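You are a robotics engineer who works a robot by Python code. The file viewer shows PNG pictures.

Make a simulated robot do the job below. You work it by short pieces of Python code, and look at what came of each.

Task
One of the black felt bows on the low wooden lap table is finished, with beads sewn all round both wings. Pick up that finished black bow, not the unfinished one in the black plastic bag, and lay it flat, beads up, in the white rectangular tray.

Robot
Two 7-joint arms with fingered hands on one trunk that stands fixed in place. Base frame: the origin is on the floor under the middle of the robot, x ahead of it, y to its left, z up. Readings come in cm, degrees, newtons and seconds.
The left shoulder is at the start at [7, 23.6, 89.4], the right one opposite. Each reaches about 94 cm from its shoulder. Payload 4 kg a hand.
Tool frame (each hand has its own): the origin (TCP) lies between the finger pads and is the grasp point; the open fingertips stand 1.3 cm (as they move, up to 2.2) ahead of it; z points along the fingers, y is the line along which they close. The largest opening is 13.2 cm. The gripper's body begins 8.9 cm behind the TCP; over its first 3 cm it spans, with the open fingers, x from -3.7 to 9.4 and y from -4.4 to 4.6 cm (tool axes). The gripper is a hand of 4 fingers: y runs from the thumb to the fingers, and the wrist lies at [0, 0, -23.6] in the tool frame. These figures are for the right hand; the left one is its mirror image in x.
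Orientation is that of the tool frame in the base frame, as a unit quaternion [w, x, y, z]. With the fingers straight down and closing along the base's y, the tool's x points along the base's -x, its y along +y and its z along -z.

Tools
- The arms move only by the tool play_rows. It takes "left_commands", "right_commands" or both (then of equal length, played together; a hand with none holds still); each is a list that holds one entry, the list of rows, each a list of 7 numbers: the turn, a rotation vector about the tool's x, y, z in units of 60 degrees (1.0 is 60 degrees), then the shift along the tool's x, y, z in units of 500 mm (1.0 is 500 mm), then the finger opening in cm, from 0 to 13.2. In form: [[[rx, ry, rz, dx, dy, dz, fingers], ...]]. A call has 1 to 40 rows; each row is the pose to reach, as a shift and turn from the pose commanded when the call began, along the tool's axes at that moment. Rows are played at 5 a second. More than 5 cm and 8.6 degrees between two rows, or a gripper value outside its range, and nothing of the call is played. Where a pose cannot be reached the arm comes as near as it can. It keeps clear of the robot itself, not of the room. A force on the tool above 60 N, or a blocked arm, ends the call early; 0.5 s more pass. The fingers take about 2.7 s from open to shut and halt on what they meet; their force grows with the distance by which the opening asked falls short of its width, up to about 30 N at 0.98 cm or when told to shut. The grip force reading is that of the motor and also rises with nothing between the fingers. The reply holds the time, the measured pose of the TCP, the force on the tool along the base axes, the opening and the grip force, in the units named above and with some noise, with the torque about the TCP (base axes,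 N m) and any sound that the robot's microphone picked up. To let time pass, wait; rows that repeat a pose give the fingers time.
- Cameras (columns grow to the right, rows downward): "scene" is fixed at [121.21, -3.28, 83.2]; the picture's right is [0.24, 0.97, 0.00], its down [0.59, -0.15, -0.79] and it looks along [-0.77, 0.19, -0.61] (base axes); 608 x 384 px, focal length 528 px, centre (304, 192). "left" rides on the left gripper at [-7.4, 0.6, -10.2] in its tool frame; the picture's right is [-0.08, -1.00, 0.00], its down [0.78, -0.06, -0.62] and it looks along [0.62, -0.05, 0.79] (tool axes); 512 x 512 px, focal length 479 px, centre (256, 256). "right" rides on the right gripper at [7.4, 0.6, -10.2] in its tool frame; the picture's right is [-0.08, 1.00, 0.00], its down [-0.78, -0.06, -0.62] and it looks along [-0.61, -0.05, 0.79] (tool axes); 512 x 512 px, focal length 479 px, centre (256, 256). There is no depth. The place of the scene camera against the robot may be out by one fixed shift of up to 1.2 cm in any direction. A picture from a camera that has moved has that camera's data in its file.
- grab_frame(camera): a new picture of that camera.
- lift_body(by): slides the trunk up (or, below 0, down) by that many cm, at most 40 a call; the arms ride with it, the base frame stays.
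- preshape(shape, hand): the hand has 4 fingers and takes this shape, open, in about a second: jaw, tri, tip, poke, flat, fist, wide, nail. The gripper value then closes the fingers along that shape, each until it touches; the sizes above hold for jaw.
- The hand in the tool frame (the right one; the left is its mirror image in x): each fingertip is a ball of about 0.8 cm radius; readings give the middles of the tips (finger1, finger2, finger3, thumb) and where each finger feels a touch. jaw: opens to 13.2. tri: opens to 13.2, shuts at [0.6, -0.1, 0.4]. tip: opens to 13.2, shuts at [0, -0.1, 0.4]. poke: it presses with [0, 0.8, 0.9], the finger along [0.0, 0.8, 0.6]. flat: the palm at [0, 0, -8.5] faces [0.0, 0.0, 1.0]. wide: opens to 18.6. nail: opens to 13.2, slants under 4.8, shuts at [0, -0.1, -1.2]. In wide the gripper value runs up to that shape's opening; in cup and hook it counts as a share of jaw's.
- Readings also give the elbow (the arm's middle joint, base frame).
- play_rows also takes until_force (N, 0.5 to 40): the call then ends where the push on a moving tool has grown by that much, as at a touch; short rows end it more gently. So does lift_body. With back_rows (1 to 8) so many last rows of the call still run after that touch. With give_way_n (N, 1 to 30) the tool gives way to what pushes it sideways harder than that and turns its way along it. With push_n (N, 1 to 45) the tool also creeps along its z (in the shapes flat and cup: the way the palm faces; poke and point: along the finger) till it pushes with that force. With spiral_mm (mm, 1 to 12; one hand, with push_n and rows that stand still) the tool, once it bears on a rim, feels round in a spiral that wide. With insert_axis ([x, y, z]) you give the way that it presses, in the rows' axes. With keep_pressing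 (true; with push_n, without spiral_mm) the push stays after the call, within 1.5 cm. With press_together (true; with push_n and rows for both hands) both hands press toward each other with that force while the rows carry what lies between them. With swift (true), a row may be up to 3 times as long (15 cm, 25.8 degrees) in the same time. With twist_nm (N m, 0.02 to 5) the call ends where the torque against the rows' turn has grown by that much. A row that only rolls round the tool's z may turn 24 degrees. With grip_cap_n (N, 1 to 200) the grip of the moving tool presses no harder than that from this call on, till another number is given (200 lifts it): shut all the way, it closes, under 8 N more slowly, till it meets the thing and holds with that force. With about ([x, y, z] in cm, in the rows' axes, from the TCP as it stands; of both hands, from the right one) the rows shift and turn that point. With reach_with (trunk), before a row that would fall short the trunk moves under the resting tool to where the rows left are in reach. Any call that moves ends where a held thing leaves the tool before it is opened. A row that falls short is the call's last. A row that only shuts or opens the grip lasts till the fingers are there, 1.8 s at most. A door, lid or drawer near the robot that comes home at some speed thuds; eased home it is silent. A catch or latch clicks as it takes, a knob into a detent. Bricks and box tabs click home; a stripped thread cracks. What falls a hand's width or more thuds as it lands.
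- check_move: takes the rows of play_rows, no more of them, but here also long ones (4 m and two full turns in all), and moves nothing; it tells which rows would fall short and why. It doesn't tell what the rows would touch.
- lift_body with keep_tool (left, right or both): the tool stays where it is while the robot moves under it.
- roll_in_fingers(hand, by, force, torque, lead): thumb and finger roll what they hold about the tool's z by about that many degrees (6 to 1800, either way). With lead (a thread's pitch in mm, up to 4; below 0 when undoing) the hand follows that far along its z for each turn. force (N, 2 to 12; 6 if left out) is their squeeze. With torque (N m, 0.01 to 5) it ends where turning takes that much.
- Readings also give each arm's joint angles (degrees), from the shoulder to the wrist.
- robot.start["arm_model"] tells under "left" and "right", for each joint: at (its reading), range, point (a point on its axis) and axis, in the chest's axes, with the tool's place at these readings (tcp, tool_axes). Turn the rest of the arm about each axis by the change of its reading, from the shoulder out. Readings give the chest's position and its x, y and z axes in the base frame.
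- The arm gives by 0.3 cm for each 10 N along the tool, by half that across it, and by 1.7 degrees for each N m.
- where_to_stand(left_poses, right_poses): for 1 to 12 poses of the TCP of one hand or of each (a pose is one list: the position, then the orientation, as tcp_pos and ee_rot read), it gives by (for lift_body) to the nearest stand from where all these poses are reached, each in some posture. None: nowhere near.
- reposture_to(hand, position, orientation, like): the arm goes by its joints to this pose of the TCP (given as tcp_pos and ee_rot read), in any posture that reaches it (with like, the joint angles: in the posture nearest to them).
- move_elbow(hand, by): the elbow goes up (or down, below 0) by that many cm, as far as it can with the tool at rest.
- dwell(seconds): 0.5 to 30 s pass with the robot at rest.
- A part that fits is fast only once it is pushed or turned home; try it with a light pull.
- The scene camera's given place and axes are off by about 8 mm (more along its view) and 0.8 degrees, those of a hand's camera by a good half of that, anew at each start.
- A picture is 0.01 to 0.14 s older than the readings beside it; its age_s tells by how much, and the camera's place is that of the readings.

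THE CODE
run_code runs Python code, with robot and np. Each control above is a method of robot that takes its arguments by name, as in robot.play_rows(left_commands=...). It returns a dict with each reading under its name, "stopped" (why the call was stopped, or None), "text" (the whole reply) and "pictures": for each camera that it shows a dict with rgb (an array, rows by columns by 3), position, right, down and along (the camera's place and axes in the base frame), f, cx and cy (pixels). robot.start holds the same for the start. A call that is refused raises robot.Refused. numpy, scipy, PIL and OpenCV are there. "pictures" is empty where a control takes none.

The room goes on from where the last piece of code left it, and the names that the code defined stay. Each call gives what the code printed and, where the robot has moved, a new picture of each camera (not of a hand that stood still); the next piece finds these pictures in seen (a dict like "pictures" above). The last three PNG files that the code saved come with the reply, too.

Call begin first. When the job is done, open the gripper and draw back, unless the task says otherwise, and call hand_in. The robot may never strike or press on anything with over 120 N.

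Request:
begin()

```text
The code runs in /workdir/runs/start0.
time: 0.0
left_tcp_pos: [42.99, 22.33, 43.25]
left_ee_rot: [0.0, 0.0, 1.0, 0.0]
left_ft_force: [0.1, -0.9, -0.9]
left_wrist_torque: [0.03, 0.0, 0.0]
left_gripper_width: 13.17
left_grip_force: 0.1
left_shape: jaw
left_fingertips: [[-2.24, 7.39, 0.53], [0.01, 7.41, 0.51], [2.33, 7.35, 0.5], [0.0, -7.54, 0.37]]
left_joint angles: [-1.5, 2.3, -4.5, 117.0, 5.1, -115.2, 90.0]
left_elbow: [8.96, 24.55, 54.3]
right_tcp_pos: [40.42, -7.16, 45.91]
right_ee_rot: [0.0, 0.0, 1.0, 0.0]
right_ft_force: [0.4, 0.5, -0.3]
right_wrist_torque: [0.04, 0.01, 0.01]
right_gripper_width: 13.19
right_grip_force: 0.0
right_shape: jaw
right_fingertips: [[2.36, 7.39, 0.53], [0.0, 7.39, 0.47], [-2.28, 7.25, 0.5], [-0.06, -7.52, 0.4]]
right_joint angles: [75.8, 24.1, -96.0, 111.5, -83.7, -16.5, 87.1]
right_elbow: [38.85, -34.68, 80.96]
trunk travel left (down, up): [-37.3, 56.7]
chest position: [0.4, 0.11, 89.38]
chest axes: [[1.0, 0.0002, -0.0028], [-0.0002, 1.0, -0.0001], [0.0028, 0.0001, 1.0]]
at 0 s; pictures: scene, right, left
```

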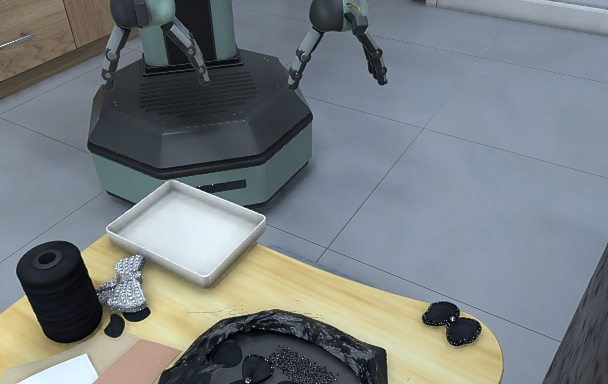

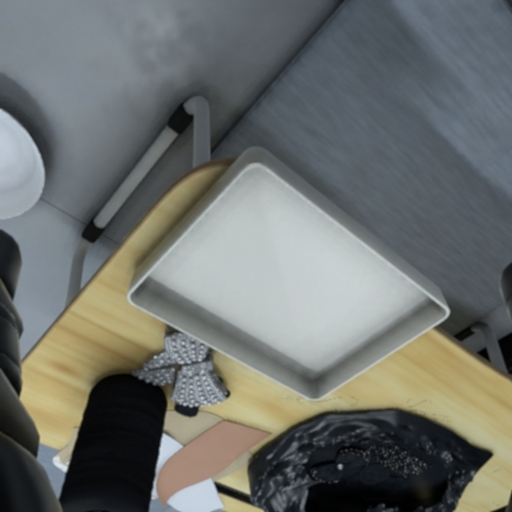

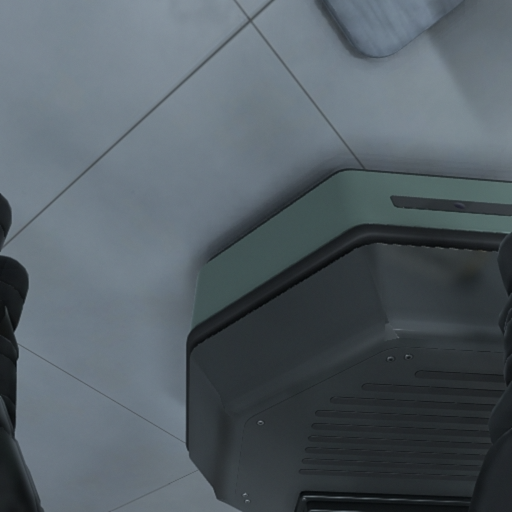

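```python
from PIL import Image
import numpy as np
print(robot.start.keys())
for k,v in robot.start['pictures'].items():
    print(k,{a:b for a,b in v.items() if a!='rgb'})
print(robot.start['arm_model'])
im=Image.fromarray(robot.start['pictures']['scene']['rgb'])
im.resize((1824,1152),Image.LANCZOS).save('s0.png')
im.crop((400,280,520,370)).resize((960,720),Image.BICUBIC).save('s1.png')
im.crop((150,290,400,384)).resize((1500,564),Image.BICUBIC).save('s2.png')
```

```text
dict_keys(['stopped', 'text', 'time', 'left_tcp_pos', 'left_ee_rot', 'left_ft_force', 'left_wrist_torque', 'left_gripper_width', 'left_grip_force', 'left_shape', 'left_fingertips', 'left_joint angles', 'left_elbow', 'right_tcp_pos', 'right_ee_rot', 'right_ft_force', 'right_wrist_torque', 'right_gripper_width', 'right_grip_force', 'right_shape', 'right_fingertips', 'right_joint angles', 'right_elbow', 'trunk travel left (down, up)', 'chest position', 'chest axes', 'pictures', 'arm_model'])
scene {'position': array([121.21,  -3.28,  83.2 ]), 'right': array([0.2444, 0.9697, 0.    ]), 'down': array([ 0.5945, -0.1499, -0.79  ]), 'along': array([-0.7661,  0.1931, -0.6131]), 'f': 527.5, 'cx': 304.0, 'cy': 192.0, 'age_s': 0.082}
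right {'position': array([32.95, -6.57, 56.13]), 'right': array([ 0.0787,  0.9969, -0.002 ]), 'down': array([ 0.7851, -0.0608,  0.6164]), 'along': array([ 0.6144, -0.05  , -0.7874]), 'f': 479.2, 'cx': 256.0, 'cy': 256.0, 'age_s': 0.055}
left {'position': array([50.4 , 22.89, 53.21]), 'right': array([ 7.75e-02, -9.97e-01,  7.00e-04]), 'down': array([-0.7842, -0.0606,  0.6177]), 'along': array([-0.6158, -0.0484, -0.7864]), 'f': 479.2, 'cx': 256.0, 'cy': 256.0, 'age_s': 0.05}
{'left': {'at': [-1.54, 2.31, -4.52, 116.96, 5.11, -115.2, 89.97], 'range': [[-66.0, 170.0], [-23.0, 147.0], [-147.0, 147.0], [2.0, 144.0], [-84.0, 84.0], [-115.0, 115.0], [-172.0, 172.0]], 'point': [[6.75, 16.22, 0.05], [6.75, 23.54, 0.05], [6.5, 23.97, -10.36], [9.04, 24.7, -34.73], [35.58, 22.22, -25.56], [42.66, 22.23, -22.18], [42.69, 22.23, -27.68]], 'axis': [[0.0, -1.0, -0.0001], [0.9997, 0.0, -0.0241], [0.0241, -0.0404, 0.9989], [-0.0797, -0.9961, -0.0384], [-0.4304, -0.0004, 0.9026], [0.0007, -1.0, -0.0001], [-0.005, -0.0001, 1.0]], 'slides': [False, False, False, False, False, False, False], 'tcp': [42.78, 22.23, -45.81], 'tool_axes': [[-1.0, -0.0002, -0.005], [-0.0002, 1.0, 0.0001], [0.005, 0.0001, -1.0]]}, 'right': {'at': [75.82, 24.15, -95.97, 111.49, -83.74, -16.52, 87.11], 'range': [[-66.0, 170.0], [-23.0, 147.0], [-147.0, 147.0], [2.0, 144.0], [-84.0, 84.0], [-115.0, 115.0], [-172.0, 172.0]], 'point': [[6.75, -16.23, 0.05], [6.75, -23.56, 0.04], [15.97, -27.82, -2.26], [38.66, -34.92, -8.26], [42.22, -7.21, -12.06], [40.03, -7.1, -19.6], [40.07, -7.1, -25.1]], 'axis': [[0.0, -1.0, -0.0001], [-0.2421, 0.0001, -0.9702], [0.8854, -0.409, -0.221], [0.2821, 0.0949, 0.9547], [0.9592, -0.0481, -0.2787], [0.0502, 0.9987, 0.0002], [0.0059, 0.0, -1.0]], 'slides': [False, False, False, False, False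, False, False], 'tcp': [40.17, -7.1, -43.23], 'tool_axes': [[-1.0, -0.0003, -0.0059], [-0.0003, 1.0, -0.0001], [0.0059, 0.0, -1.0]]}}
at 0 s; pictures: s0.png, s1.png, s2.png
```

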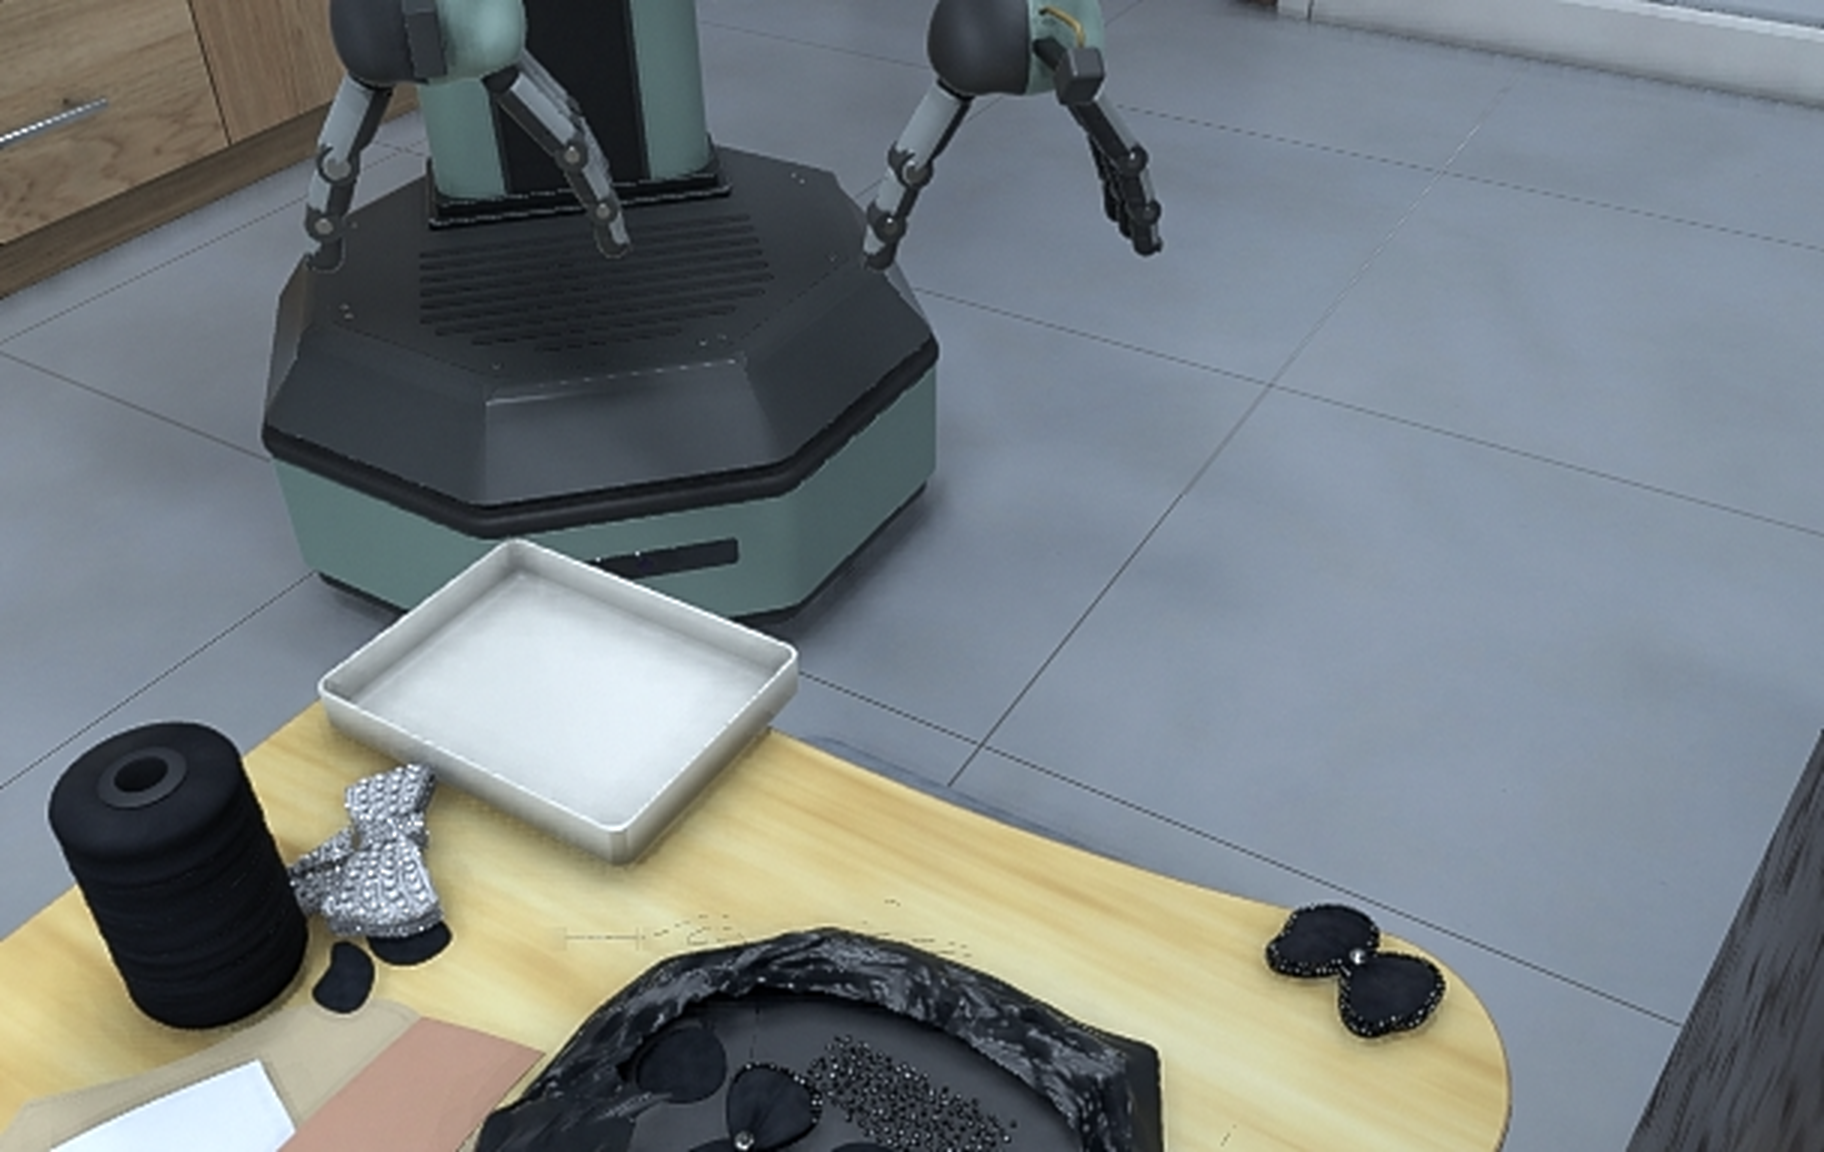

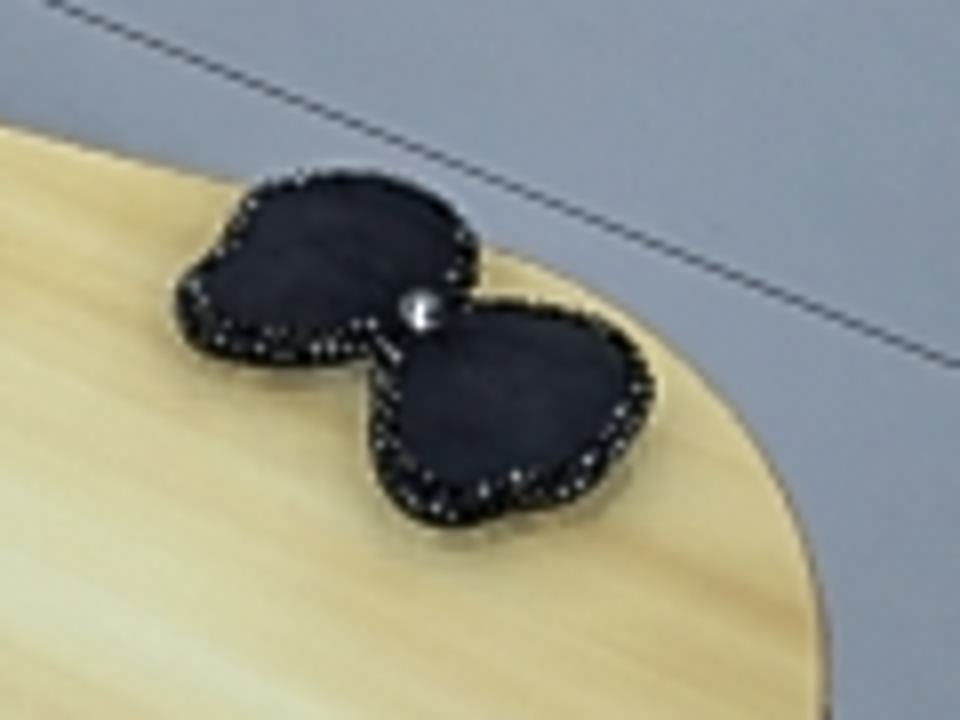

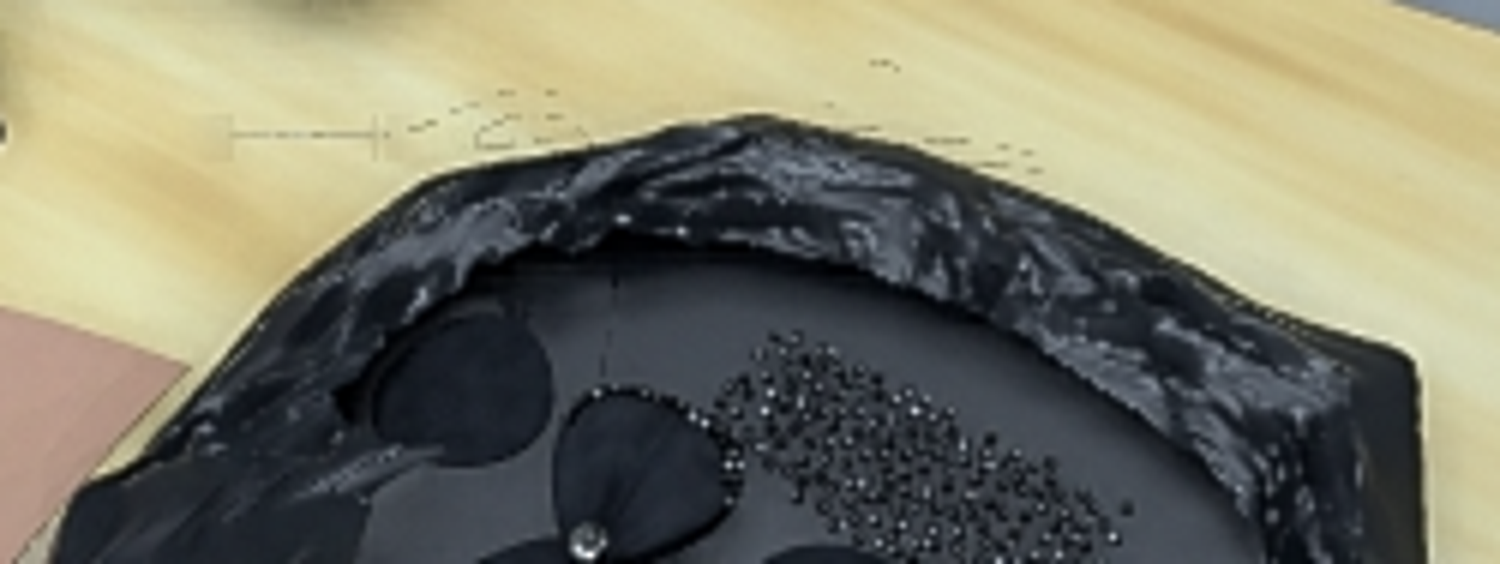

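```python
from scipy.spatial.transform import Rotation as Rot
def ray(c,u,v):
    d=c['along']+c['right']*(u-c['cx'])/c['f']+c['down']*(v-c['cy'])/c['f']
    return np.array(c['position'],float),d/np.linalg.norm(d)
def tri(*obs):
    A=np.zeros((3,3));b=np.zeros(3);R=[]
    for c,u,v in obs:
        o,d=ray(c,u,v);M=np.eye(3)-np.outer(d,d);A+=M;b+=M@o;R.append((o,M))
    p=np.linalg.solve(A,b)
    return p.round(2),[round(float(np.linalg.norm(M@(p-o))),2) for o,M in R]
def onz(c,u,v,z):
    o,d=ray(c,u,v);return (o+d*(z-o[2])/d[2]).round(2)
def proj(c,p):
    q=np.array(p,float)-c['position'];z=q@c['along']
    return np.array([c['cx']+c['f']*(q@c['right'])/z,c['cy']+c['f']*(q@c['down'])/z])
P0=robot.start['pictures'];S=P0['scene'];R0=P0['right']
for n,s,r in [('A',(515,540),(256,149)),('B',(797,652),(449,311)),('C',(620,830),(314,398)),('D',(320,688),(130,297)),('Cbot',(622,865),(314,378)),('pink',(545,1052),(271,433)),('bead',(743,1140),(340,466))]:
    print(n,tri((S,s[0]/3,s[1]/3),(R0,*r)))
for z in (20,22,24,26,28):
    print(z,onz(S,452.5,319,z))
Image.fromarray(R0['rgb']).resize((1280,1280),Image.LANCZOS).save('r0.png')
```

```text
A (array([45.52, -7.55, 29.64]), [0.06, 0.06])
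B (array([59.67,  6.03, 30.11]), [0.1, 0.1])
C (array([69.83, -4.15, 30.08]), [0.16, 0.16])
D (array([ 56.39, -17.71,  30.06]), [0.11, 0.11])
Cbot (array([69.88, -4.13, 27.85]), [0.03, 0.03])
pink (array([79.12, -8.49, 27.61]), [0.18, 0.18])
bead (array([85.51, -1.16, 28.15]), [0.1, 0.1])
20 [77.61 30.55 20.  ]
22 [78.99 29.48 22.  ]
24 [80.37 28.41 24.  ]
26 [81.75 27.34 26.  ]
28 [83.13 26.27 28.  ]
at 0 s; pictures: r0.png
```

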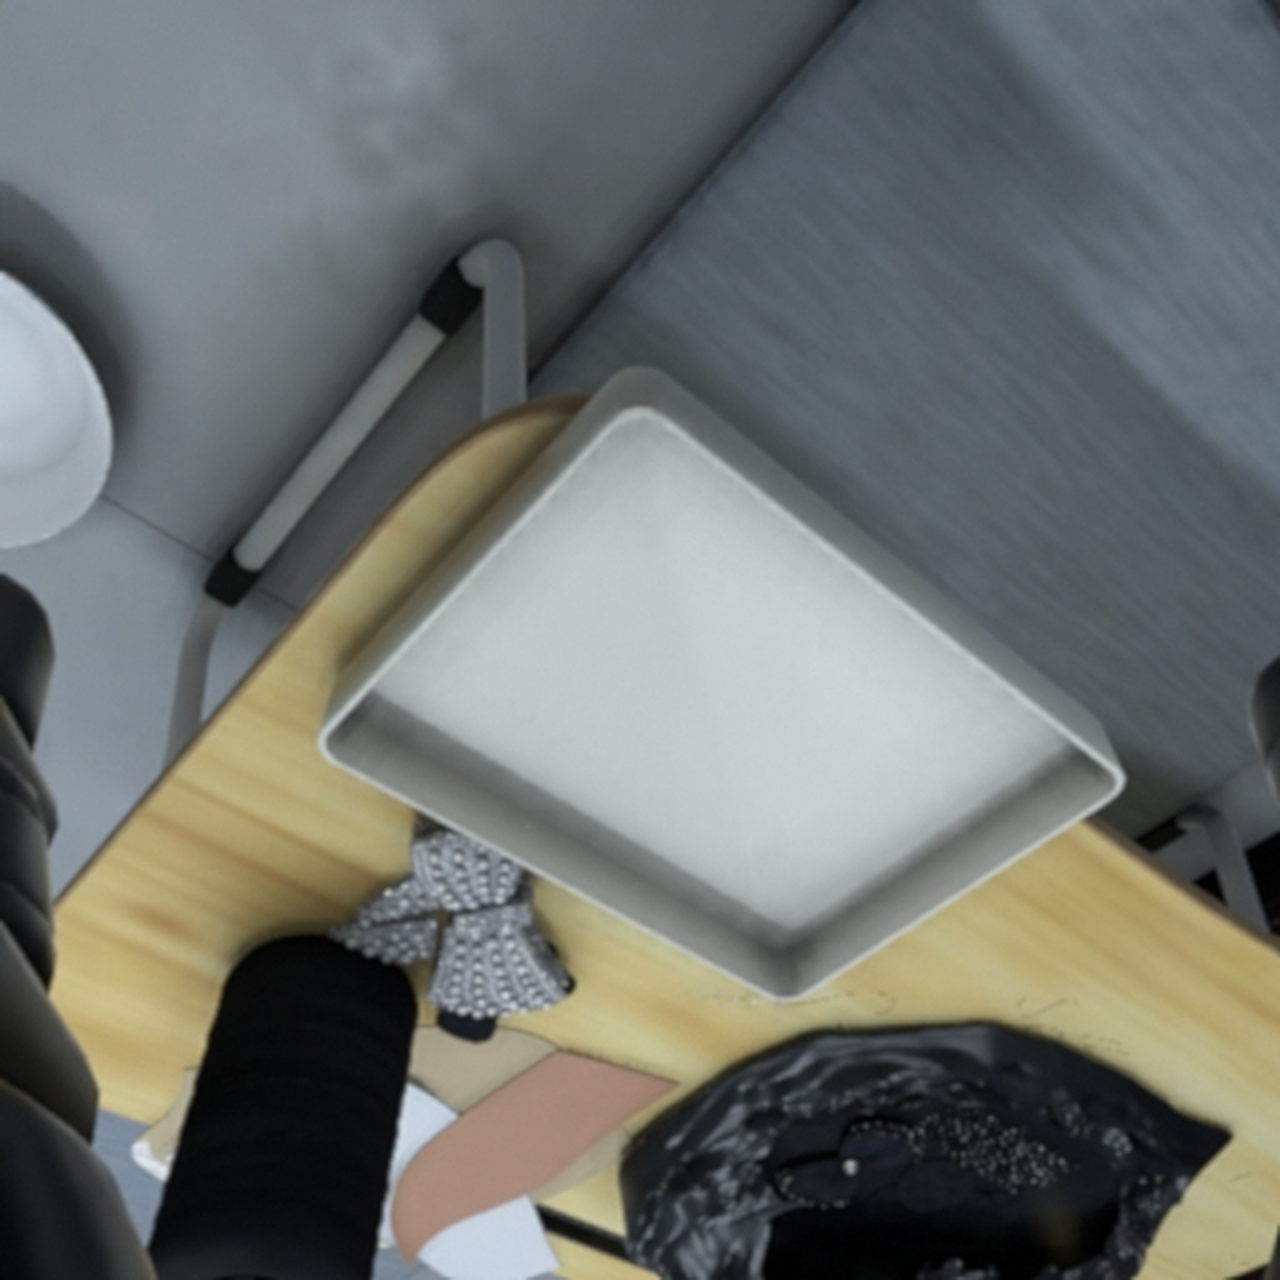

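```python
def s1(u,v): return (400+u/8-0.5+0.5,280+v/8-0.5+0.5)
for n,p in dict(c=(422,310),w1a=(180,300),w1b=(250,190),w1c=(340,172),w1d=(475,245),w1e=(260,360),n1=(370,350),n2=(470,295),w2a=(440,522),w2b=(570,495),w2c=(652,385),w2d=(580,310),w2e=(372,430)).items():
    print(n,onz(S,*s1(*p),28.0))
print('table edge')
for p in [(770,728),(950,800),(1100,860),(1280,905),(1400,940),(1470,990),(1505,1060),(1505,1140)]:
    print(onz(S,p[0]/3,p[1]/3,27.4))
def pose_R(tilt,az,roll):
    # z tilted by tilt toward azimuth az; roll: yaw of closing direction
    R0_=Rot.from_euler('z',roll,degrees=True)*Rot.from_quat([0,1,0,0])
    ax=np.array([np.sin(np.radians(az)),-np.cos(np.radians(az)),0])
    return Rot.from_rotvec(ax*np.radians(tilt))*R0_
def q(R):
    x=R.as_quat();return [float(x[3]),float(x[0]),float(x[1]),float(x[2])]
for tilt in (0,10,15,20,25,30,40):
    for roll in (-45,135,45):
        R=pose_R(tilt,0,roll)
        try:
            r=robot.where_to_stand(left_poses=[[83,26,28]+q(R)])
            print(tilt,roll,r['text'])
        except Exception as e: print(tilt,roll,e)
```

```text
c [83.1  26.32 28.  ]
w1a [81.95 22.58 28.  ]
w1b [80.1  24.68 28.  ]
w1c [80.12 26.31 28.  ]
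w1d [82.09 27.78 28.  ]
w1e [83.38 23.33 28.  ]
n1 [83.63 25.13 28.  ]
n2 [83.01 27.22 28.  ]
w2a [86.92 24.7  28.  ]
w2b [86.96 26.9  28.  ]
w2c [85.37 29.2  28.  ]
w2d [83.73 28.81 28.  ]
w2e [85.07 24.46 28.  ]
table edge
[62.01  4.15 27.4 ]
[69.17 11.74 27.4 ]
[74.61 17.52 27.4 ]
[79.17 24.53 27.4 ]
[82.32 28.85 27.4 ]
[85.52 30.47 27.4 ]
[89.04 30.06 27.4 ]
[92.36 28.1  27.4 ]
0 -45 by: None
0 135 by: None
0 45 by: None
10 -45 by: None
10 135 by: None
10 45 by: None
15 -45 by: None
15 135 by: None
15 45 by: None
20 -45 by: None
20 135 by: None
20 45 by: None
25 -45 by: -30.0
25 135 by: -30.0
25 45 by: -30.0
30 -45 by: -30.0
30 135 by: -30.0
30 45 by: -30.0
40 -45 by: -30.0
40 135 by: -30.0
40 45 by: -30.0
at 0 s; pictures: scene
```

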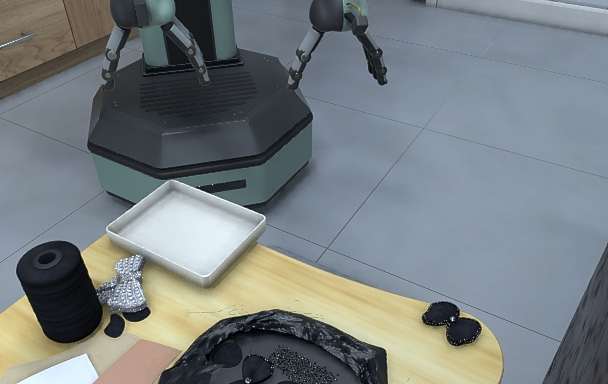

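```python
state={'r':robot.start}
def upd(r):
    if 'left_tcp_pos' in r or 'right_tcp_pos' in r:
        d=dict(state['r']);d.update(r);state['r']=d
    return r
def cur(h='left'):
    r=state['r'];w,x,y,z=r[h+'_ee_rot']
    return np.array(r[h+'_tcp_pos'],float),Rot.from_quat([x,y,z,w])
def mkrows(p,R,g,h='left',step=2.5,astep=5,hold=0,n=None):
    p0,R0_=cur(h)
    d=R0_.inv().apply(np.array(p,float)-p0);rv=(R0_.inv()*R).as_rotvec(degrees=True)
    if n is None: n=int(max(1,np.ceil(np.linalg.norm(d)/step),np.ceil(np.linalg.norm(rv)/astep)))
    rows=[[*map(float,rv*(i/n)/60),*map(float,d*(i/n)/50),float(g)] for i in range(1,n+1)]
    return rows+[rows[-1]]*hold
def brief(r,h='left'):
    print('stopped:',r.get('stopped'))
    for k in ('tcp_pos','ee_rot','ft_force','gripper_width','grip_force','joint angles','elbow'):
        print(' ',k,r.get(h+'_'+k))
    print('  chest',r.get('chest position'))
def move(p,R,g,h='left',step=2.5,astep=5,hold=0,n=None,verbose=True,**kw):
    rows=mkrows(p,R,g,h,step,astep,hold,n)
    r=upd(robot.play_rows(**{h+'_commands':[rows]},**kw))
    if verbose: brief(r,h)
    return r
def check(p,R,g,h='left'):
    return robot.check_move(**{h+'_commands':[mkrows(p,R,g,h)]})['text']
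print(check([55,24,68],pose_R(62,0,0),13.2))
r=move([55,24,68],pose_R(62,0,0),13.2)
print(r['text'])
```

```text
every row is in reach
left fingertips at the last pose, as now bent (base frame): [[56.5, 31.3, 69.9], [55.4, 31.3, 67.9], [54.3, 31.3, 65.8], [55.3, 16.3, 67.9]]
stopped: None
  tcp_pos [55.02, 23.86, 68.02]
  ee_rot [0.513, -0.002, 0.858, 0.0]
  ft_force [-0.2, -0.6, -0.2]
  gripper_width 13.17
  grip_force 0.0
  joint angles [-3.6, -2.0, -0.9, 142.3, 7.3, -76.7, 81.7]
  elbow [8.21, 22.47, 54.53]
  chest [0.39, 0.07, 89.38]
time: 3.1
left_tcp_pos: [55.02, 23.86, 68.02]
left_ee_rot: [0.513, -0.002, 0.858, 0.0]
left_ft_force: [-0.2, -0.6, -0.2]
left_wrist_torque: [0.02, 0.03, 0.0]
left_gripper_width: 13.17
left_grip_force: 0.0
left_shape: jaw
left_fingertips: [[-2.24, 7.39, 0.53], [0.01, 7.41, 0.51], [2.33, 7.35, 0.5], [0.0, -7.54, 0.37]]
left_joint angles: [-3.6, -2.0, -0.9, 142.3, 7.3, -76.7, 81.7]
left_elbow: [8.21, 22.47, 54.53]
right_tcp_pos: [40.38, -7.14, 45.94]
right_ee_rot: [0.0, 0.0, 1.0, 0.0]
right_ft_force: [0.3, 0.8, 0.4]
right_wrist_torque: [0.05, -0.01, -0.02]
right_gripper_width: 13.19
right_grip_force: 0.1
right_shape: jaw
right_fingertips: [[2.36, 7.39, 0.53], [0.0, 7.39, 0.47], [-2.28, 7.25, 0.5], [-0.06, -7.52, 0.4]]
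right_joint angles: [75.8, 24.1, -95.9, 111.5, -83.8, -16.4, 87.2]
right_elbow: [38.85, -34.68, 80.96]
left joints allow a turn about the tool's z of: [100.0, -160.0]
trunk travel left (down, up): [-37.3, 56.7]
chest position: [0.39, 0.07, 89.38]
chest axes: [[1.0, 0.0, -0.0027], [0.0, 1.0, 0.0005], [0.0027, -0.0005, 1.0]]
at 3 s; pictures: scene, left
```

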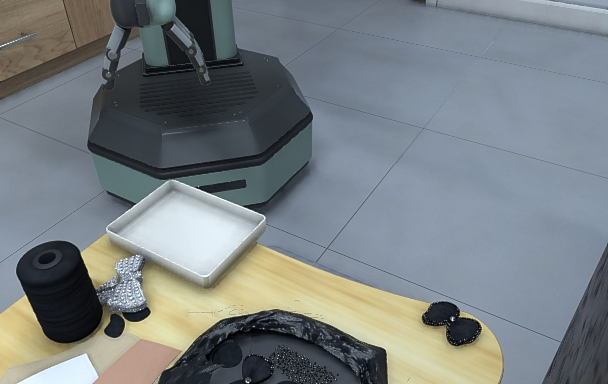

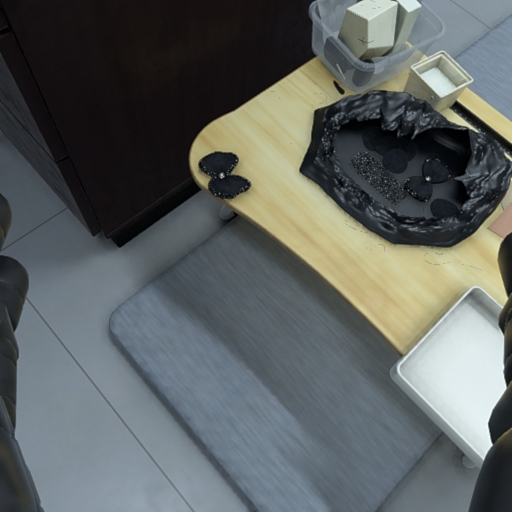

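```python
L1=seen['left']
print({a:b for a,b in L1.items() if a!='rgb'})
a=L1['rgb'].astype(float)/255
Image.fromarray((a**0.6*255).astype('uint8')).resize((1280,1280),Image.LANCZOS).save('l1.png')
Image.fromarray(L1['rgb']).crop((180,135,270,225)).resize((900,900),Image.BICUBIC).save('l2.png')
print(tri((S,452.7,318.7),(L1,221.5,175.5)))
for p in [(118,246),(200,190),(95,235)]:
    print(p,onz(L1,*p,0),onz(L1,*p,8))
for p in [(0,55),(50,150),(95,235)]:
    for z in (8,30,50): print(p,z,onz(L1,*p,z))
```

```text
{'position': array([49.53, 24.43, 79.39]), 'right': array([ 0.0387, -0.9968,  0.0708]), 'down': array([-0.915 , -0.0638, -0.3984]), 'along': array([ 0.4017, -0.0492, -0.9145]), 'f': 479.2, 'cx': 256.0, 'cy': 256.0, 'age_s': 0.053}
(array([82.96, 26.43, 27.8 ]), [0.01, 0.01])
(118, 246) [84.63 44.92  0.  ] [81.09 42.86  8.  ]
(200, 190) [97.39 31.39  0.  ] [92.57 30.69  8.  ]
(95, 235) [86.5 49.3  0. ] [82.77 46.8   8.  ]
(0, 55) 8 [119.07  70.8    8.  ]
(0, 55) 30 [97.64 56.51 30.  ]
(0, 55) 50 [78.16 43.52 50.  ]
(50, 150) 8 [98.48 57.21  8.  ]
(50, 150) 30 [83.39 47.11 30.  ]
(50, 150) 50 [69.68 37.92 50.  ]
(95, 235) 8 [82.77 46.8   8.  ]
(95, 235) 30 [72.53 39.9  30.  ]
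(95, 235) 50 [63.22 33.64 50.  ]
at 3 s; pictures: l1.png, l2.png
```

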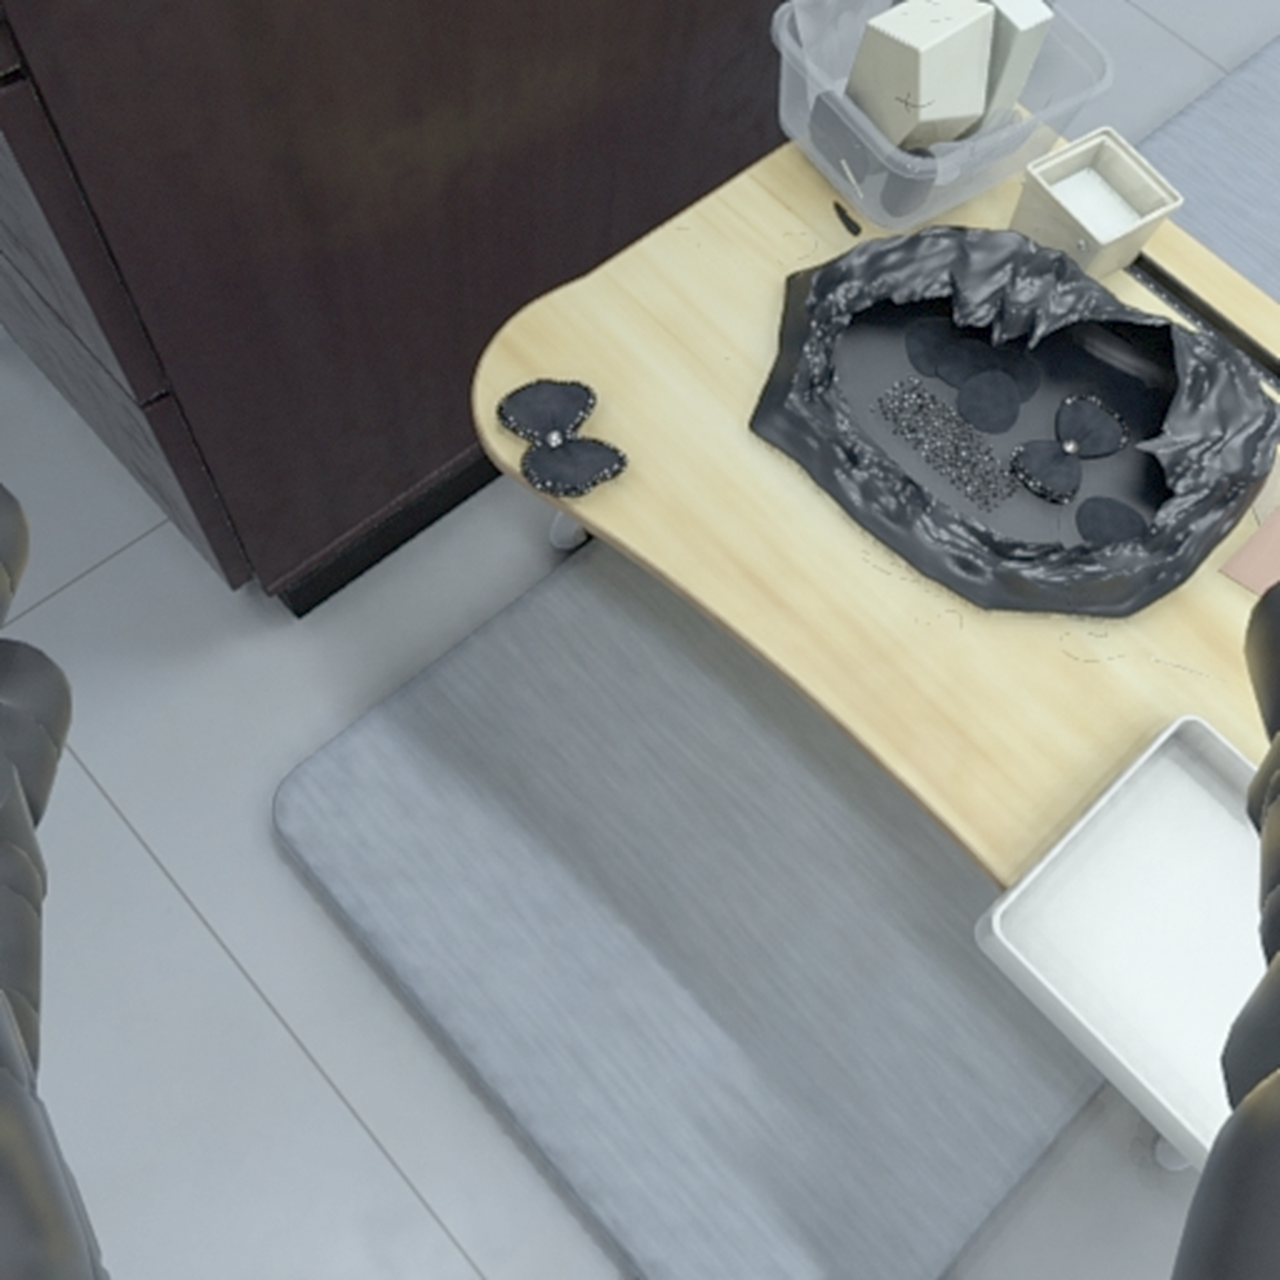

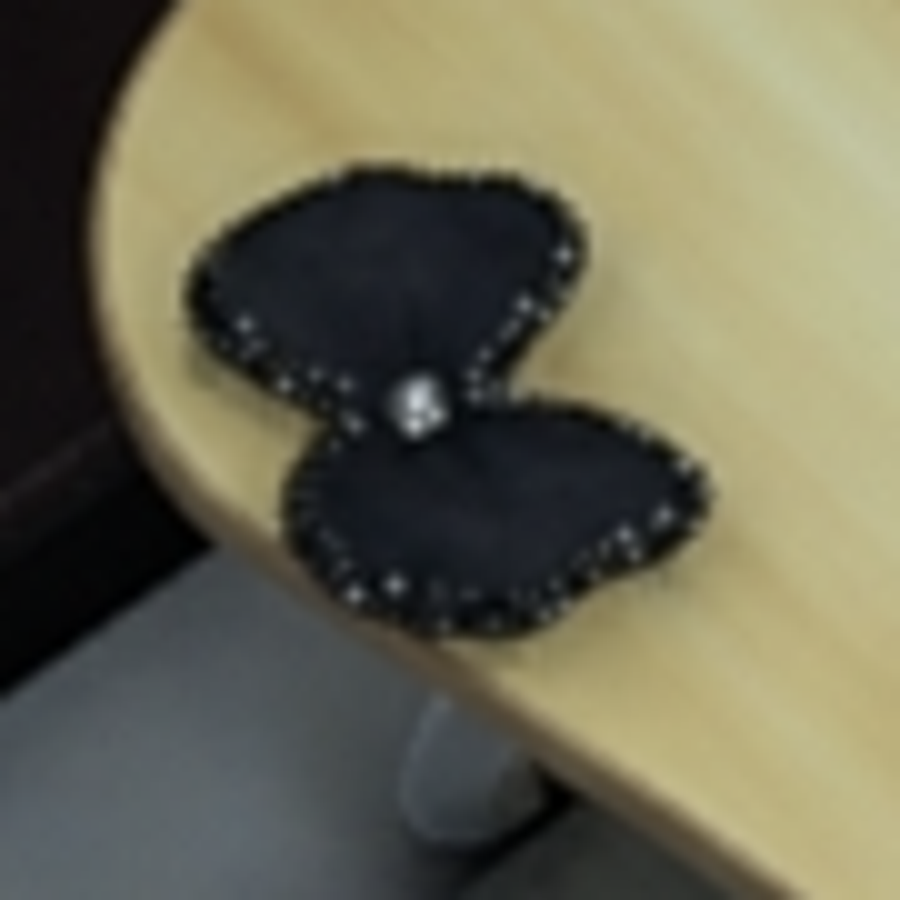

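```python
for p in [(0,100),(70,65),(135,38)]: print(onz(S,*p,0))
for tgt,tl in [([42,-25,80],0),([45,-25,80],30),([40,-20,80],0)]:
    print(tgt,check(tgt,pose_R(tl,0,0),13.2,'right'))
for tilt in (20,22,24,26,28):
    for az in (0,17):
        R=pose_R(tilt,az,17)
        print(tilt,az,robot.where_to_stand(left_poses=[[83,26.4,28]+q(R)])['text'],robot.where_to_stand(left_poses=[[83,26.4,28]+q(R),[82,26.4,34]+q(R),[59,-5,29]+q(pose_R(tilt,-40,-40))])['text'])
```

```text
[-55.69 -62.72   0.  ]
[-79.   -42.82   0.  ]
[-100.23  -19.34    0.  ]
[42, -25, 80] every row is in reach
right fingertips at the last pose, as now bent (base frame): [[39.7, -17.6, 79.5], [42.0, -17.6, 79.5], [44.3, -17.6, 79.5], [42.0, -32.5, 79.6]]
[45, -25, 80] every row is in reach
right fingertips at the last pose, as now bent (base frame): [[43.2, -17.6, 78.4], [45.2, -17.6, 79.6], [47.2, -17.6, 80.7], [45.2, -32.5, 79.7]]
[40, -20, 80] every row is in reach
right fingertips at the last pose, as now bent (base frame): [[37.7, -12.6, 79.5], [40.0, -12.6, 79.5], [42.3, -12.6, 79.5], [40.0, -27.5, 79.6]]
20 0 by: None by: None
20 17 by: None by: None
22 0 by: None by: None
22 17 by: None by: None
24 0 by: -30.0 by: None
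24 17 by: None by: None
26 0 by: -30.0 by: None
26 17 by: -30.0 by: None
28 0 by: -30.0 by: None
28 17 by: -30.0 by: None
at 3 s; pictures: scene
```

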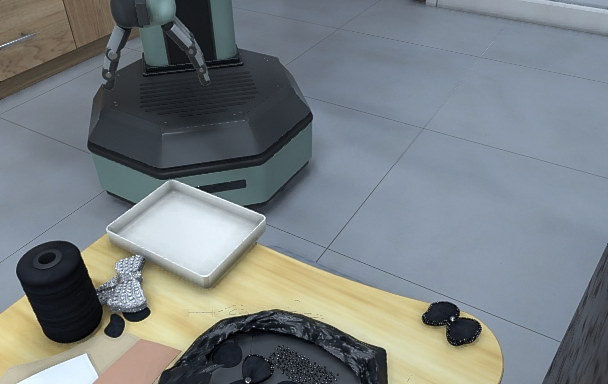

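```python
r=move([42,-27,82],pose_R(0,0,0),13.2,'right')
print(check([72,24,76],pose_R(40,0,0),13.2))
r=move([72,24,76],pose_R(40,0,0),13.2)
```

```text
stopped: None
  tcp_pos [42.01, -26.98, 82.0]
  ee_rot [0.0, 0.0, 1.0, 0.0]
  ft_force [0.5, 0.2, 0.1]
  gripper_width 13.19
  grip_force 0.2
  joint angles [156.7, 44.8, -130.3, 119.7, -80.7, 43.0, 62.0]
  elbow [19.2, -46.32, 112.72]
  chest [0.22, -0.15, 89.36]
every row is in reach
left fingertips at the last pose, as now bent (base frame): [[74.1, 31.3, 77.3], [72.3, 31.3, 75.8], [70.6, 31.3, 74.3], [72.2, 16.3, 75.8]]
stopped: None
  tcp_pos [72.11, 23.75, 76.17]
  ee_rot [0.345, 0.004, 0.939, -0.001]
  ft_force [0.0, 0.5, 0.4]
  gripper_width 13.17
  grip_force 0.0
  joint angles [44.1, 1.2, -1.6, 101.2, 5.8, -104.9, 85.6]
  elbow [33.44, 24.19, 66.84]
  chest [0.2, -0.07, 89.39]
at 10 s; pictures: scene, right, left
```

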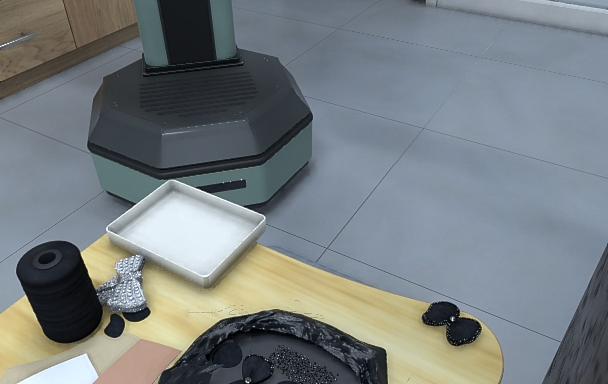

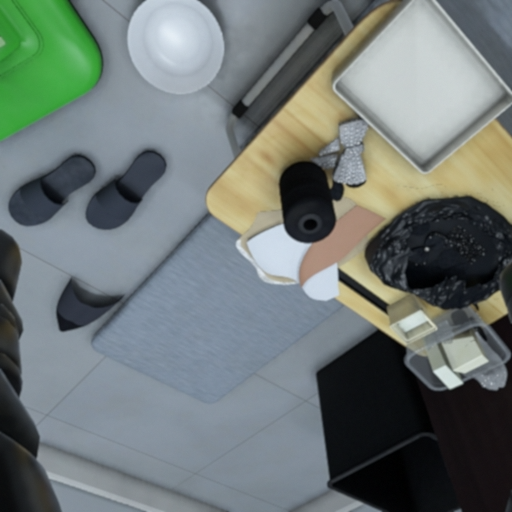

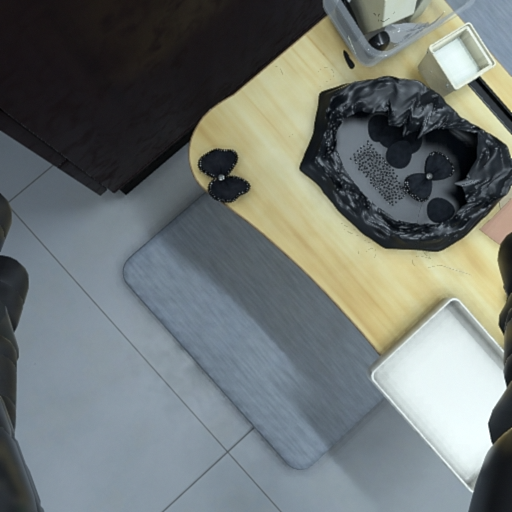

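```python
L2=seen['left'];R2=seen['right']
r=upd(robot.lift_body(by=-20));brief(r)
r=upd(robot.lift_body(by=-11,keep_tool='left'));brief(r);brief(r,'right')
```

```text
stopped: None
  tcp_pos [71.94, 23.8, 56.16]
  ee_rot [0.342, 0.003, 0.94, -0.001]
  ft_force [-0.3, -0.2, -0.4]
  gripper_width 13.17
  grip_force 0.1
  joint angles [44.0, 1.2, -1.6, 101.1, 5.8, -104.8, 85.6]
  elbow [33.3, 24.33, 46.83]
  chest [0.18, -0.06, 69.56]
stopped: None
  tcp_pos [71.92, 23.96, 56.16]
  ee_rot [0.342, 0.003, 0.94, -0.001]
  ft_force [0.1, -0.6, 0.5]
  gripper_width 13.17
  grip_force 0.1
  joint angles [59.3, 1.4, -1.6, 95.7, 4.8, -114.7, 86.4]
  elbow [38.65, 24.29, 43.42]
  chest [0.24, -0.08, 58.38]
stopped: None
  tcp_pos [41.91, -27.09, 51.2]
  ee_rot [0.0, 0.0, 1.0, 0.0]
  ft_force [-1.0, 0.5, -0.6]
  gripper_width 13.19
  grip_force 0.1
  joint angles [157.0, 44.7, -130.5, 119.8, -80.5, 43.2, 62.1]
  elbow [19.36, -46.1, 82.07]
  chest [0.24, -0.08, 58.38]
at 15 s; pictures: scene, right, left
```

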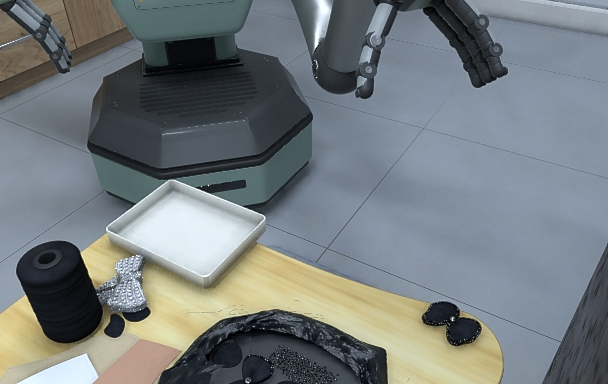

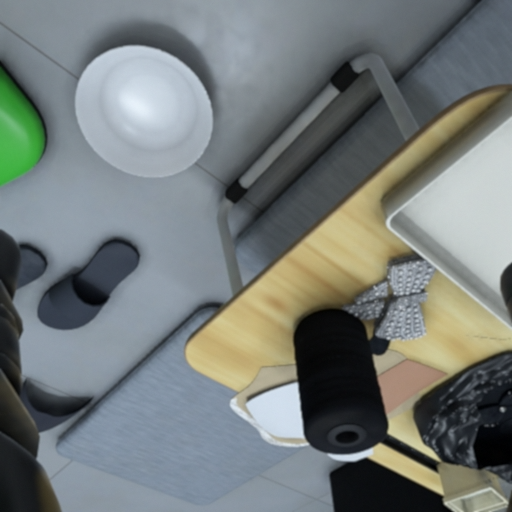

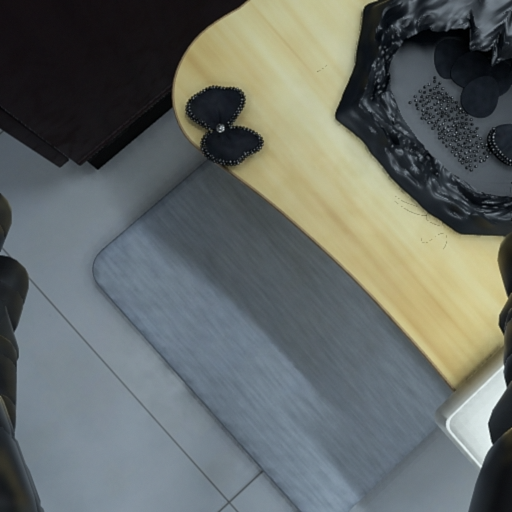

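```python
L3=seen['left']
r=upd(robot.preshape(shape='tip',hand='left'));print(r['text'])
print(check([79,26,39],pose_R(28,5,10),6))
r=move([79,26,39],pose_R(28,5,10),6,step=2,hold=2)
print(r['left_fingertips'])
```

```text
time: 16.1
left_tcp_pos: [71.99, 23.96, 56.01]
left_ee_rot: [0.342, 0.003, 0.94, -0.001]
left_ft_force: [-0.1, -0.2, -0.5]
left_wrist_torque: [0.0, 0.01, 0.03]
left_gripper_width: 13.18
left_grip_force: 0.0
left_shape: tip
left_fingertips: [[-2.31, 10.07, -1.13], [0.01, 7.41, 0.51], [2.33, 10.07, -1.08], [0.0, -7.54, 0.37]]
left_joint angles: [59.2, 1.4, -1.6, 95.7, 4.8, -114.7, 86.4]
left_elbow: [38.45, 24.44, 43.38]
right_tcp_pos: [41.96, -26.94, 51.03]
right_ee_rot: [0.0, 0.0, 1.0, 0.0]
right_ft_force: [-0.9, 1.1, -0.5]
right_wrist_torque: [0.01, -0.01, -0.05]
right_gripper_width: 13.19
right_grip_force: 0.1
right_shape: jaw
right_fingertips: [[2.36, 7.39, 0.53], [0.0, 7.39, 0.47], [-2.28, 7.25, 0.5], [-0.06, -7.52, 0.4]]
right_joint angles: [156.9, 44.7, -130.5, 119.8, -80.5, 43.1, 62.1]
right_elbow: [19.36, -46.1, 82.07]
trunk travel left (down, up): [-6.3, 87.7]
chest position: [0.25, -0.08, 58.38]
chest axes: [[1.0, 0.0, -0.0034], [0.0, 1.0, 0.0006], [0.0034, -0.0006, 1.0]]
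every row is in reach
left fingertips at the last pose, as now bent (base frame): [[78.8, 36.2, 40.8], [78.0, 33.3, 38.4], [74.8, 35.5, 38.7], [80.4, 18.5, 39.2]]
stopped: None
  tcp_pos [78.94, 25.9, 39.16]
  ee_rot [0.242, -0.085, 0.967, 0.0]
  ft_force [-0.9, -0.3, -0.2]
  gripper_width 6.04
  grip_force 0.0
  joint angles [55.3, 2.6, -3.2, 72.1, 9.5, -99.3, 91.8]
  elbow [37.14, 25.04, 41.18]
  chest [0.26, -0.08, 58.38]
[[-2.28, 9.91, -0.92], [0.01, 3.79, 0.58], [2.37, 10.21, -1.12], [0.0, -3.99, 0.39]]
at 20 s; pictures: scene, left
```

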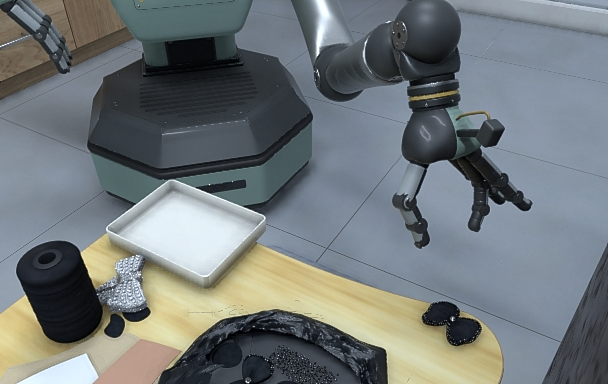

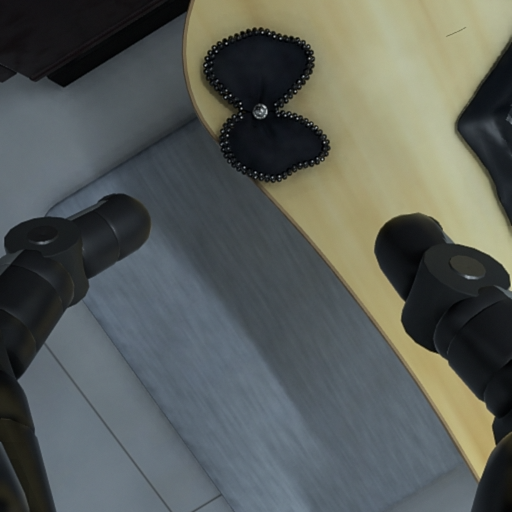

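```python
L4=seen['left'];S4=seen['scene']
def crop(c,box,name,k=6,gam=0.6):
    a=c['rgb'].astype(float)/255
    im=Image.fromarray((a**gam*255).astype('uint8')).crop(box)
    im.resize((im.width*k,im.height*k),Image.BICUBIC).save(name)
crop(L4,(175,15,355,195),'a.png')
crop(L3,(165,75,285,195),'b.png',8)
import cv2
def bead(c,u,v,rad):
    g=c['rgb'].astype(float).mean(2);ys,xs=np.mgrid[:g.shape[0],:g.shape[1]]
    m=((xs-u)**2+(ys-v)**2<rad**2)&(g>60)
    return xs[m].mean()+.5,ys[m].mean()+.5
obs=[(S,*bead(S,452,318,3)),(L1,*bead(L1,221,175,3.5)),(L2,*bead(L2,221,177,4)),(L3,*bead(L3,220,128,6)),(L4,*bead(L4,260,111,9))]
print([o[1:] for o in obs])
print(tri(*obs),tri(*obs[1:]),tri(obs[0],obs[4]))
print({a:b for a,b in L4.items() if a!='rgb'})
```

```text
[(np.float64(452.55), np.float64(318.65)), (np.float64(221.80769230769232), np.float64(175.53846153846155)), (np.float64(221.66129032258064), np.float64(177.69354838709677)), (np.float64(221.17391304347825), np.float64(128.8695652173913)), (np.float64(261.35496183206106), np.float64(112.14885496183206))]
(array([83.25, 26.24, 27.97]), [0.16, 0.37, 0.22, 0.11, 0.49]) (array([83.59, 26.24, 26.93]), [0.2, 0.27, 0.08, 0.42]) (array([83.54, 25.96, 28.66]), [0.01, 0.01])
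{'position': array([80.53, 27.4 , 51.63]), 'right': array([ 0.2304, -0.9699,  0.0797]), 'down': array([-0.9607, -0.2135,  0.1775]), 'along': array([-0.1551, -0.1175, -0.9809]), 'f': 479.2, 'cx': 256.0, 'cy': 256.0, 'age_s': 0.027}
at 20 s; pictures: a.png, b.png
```

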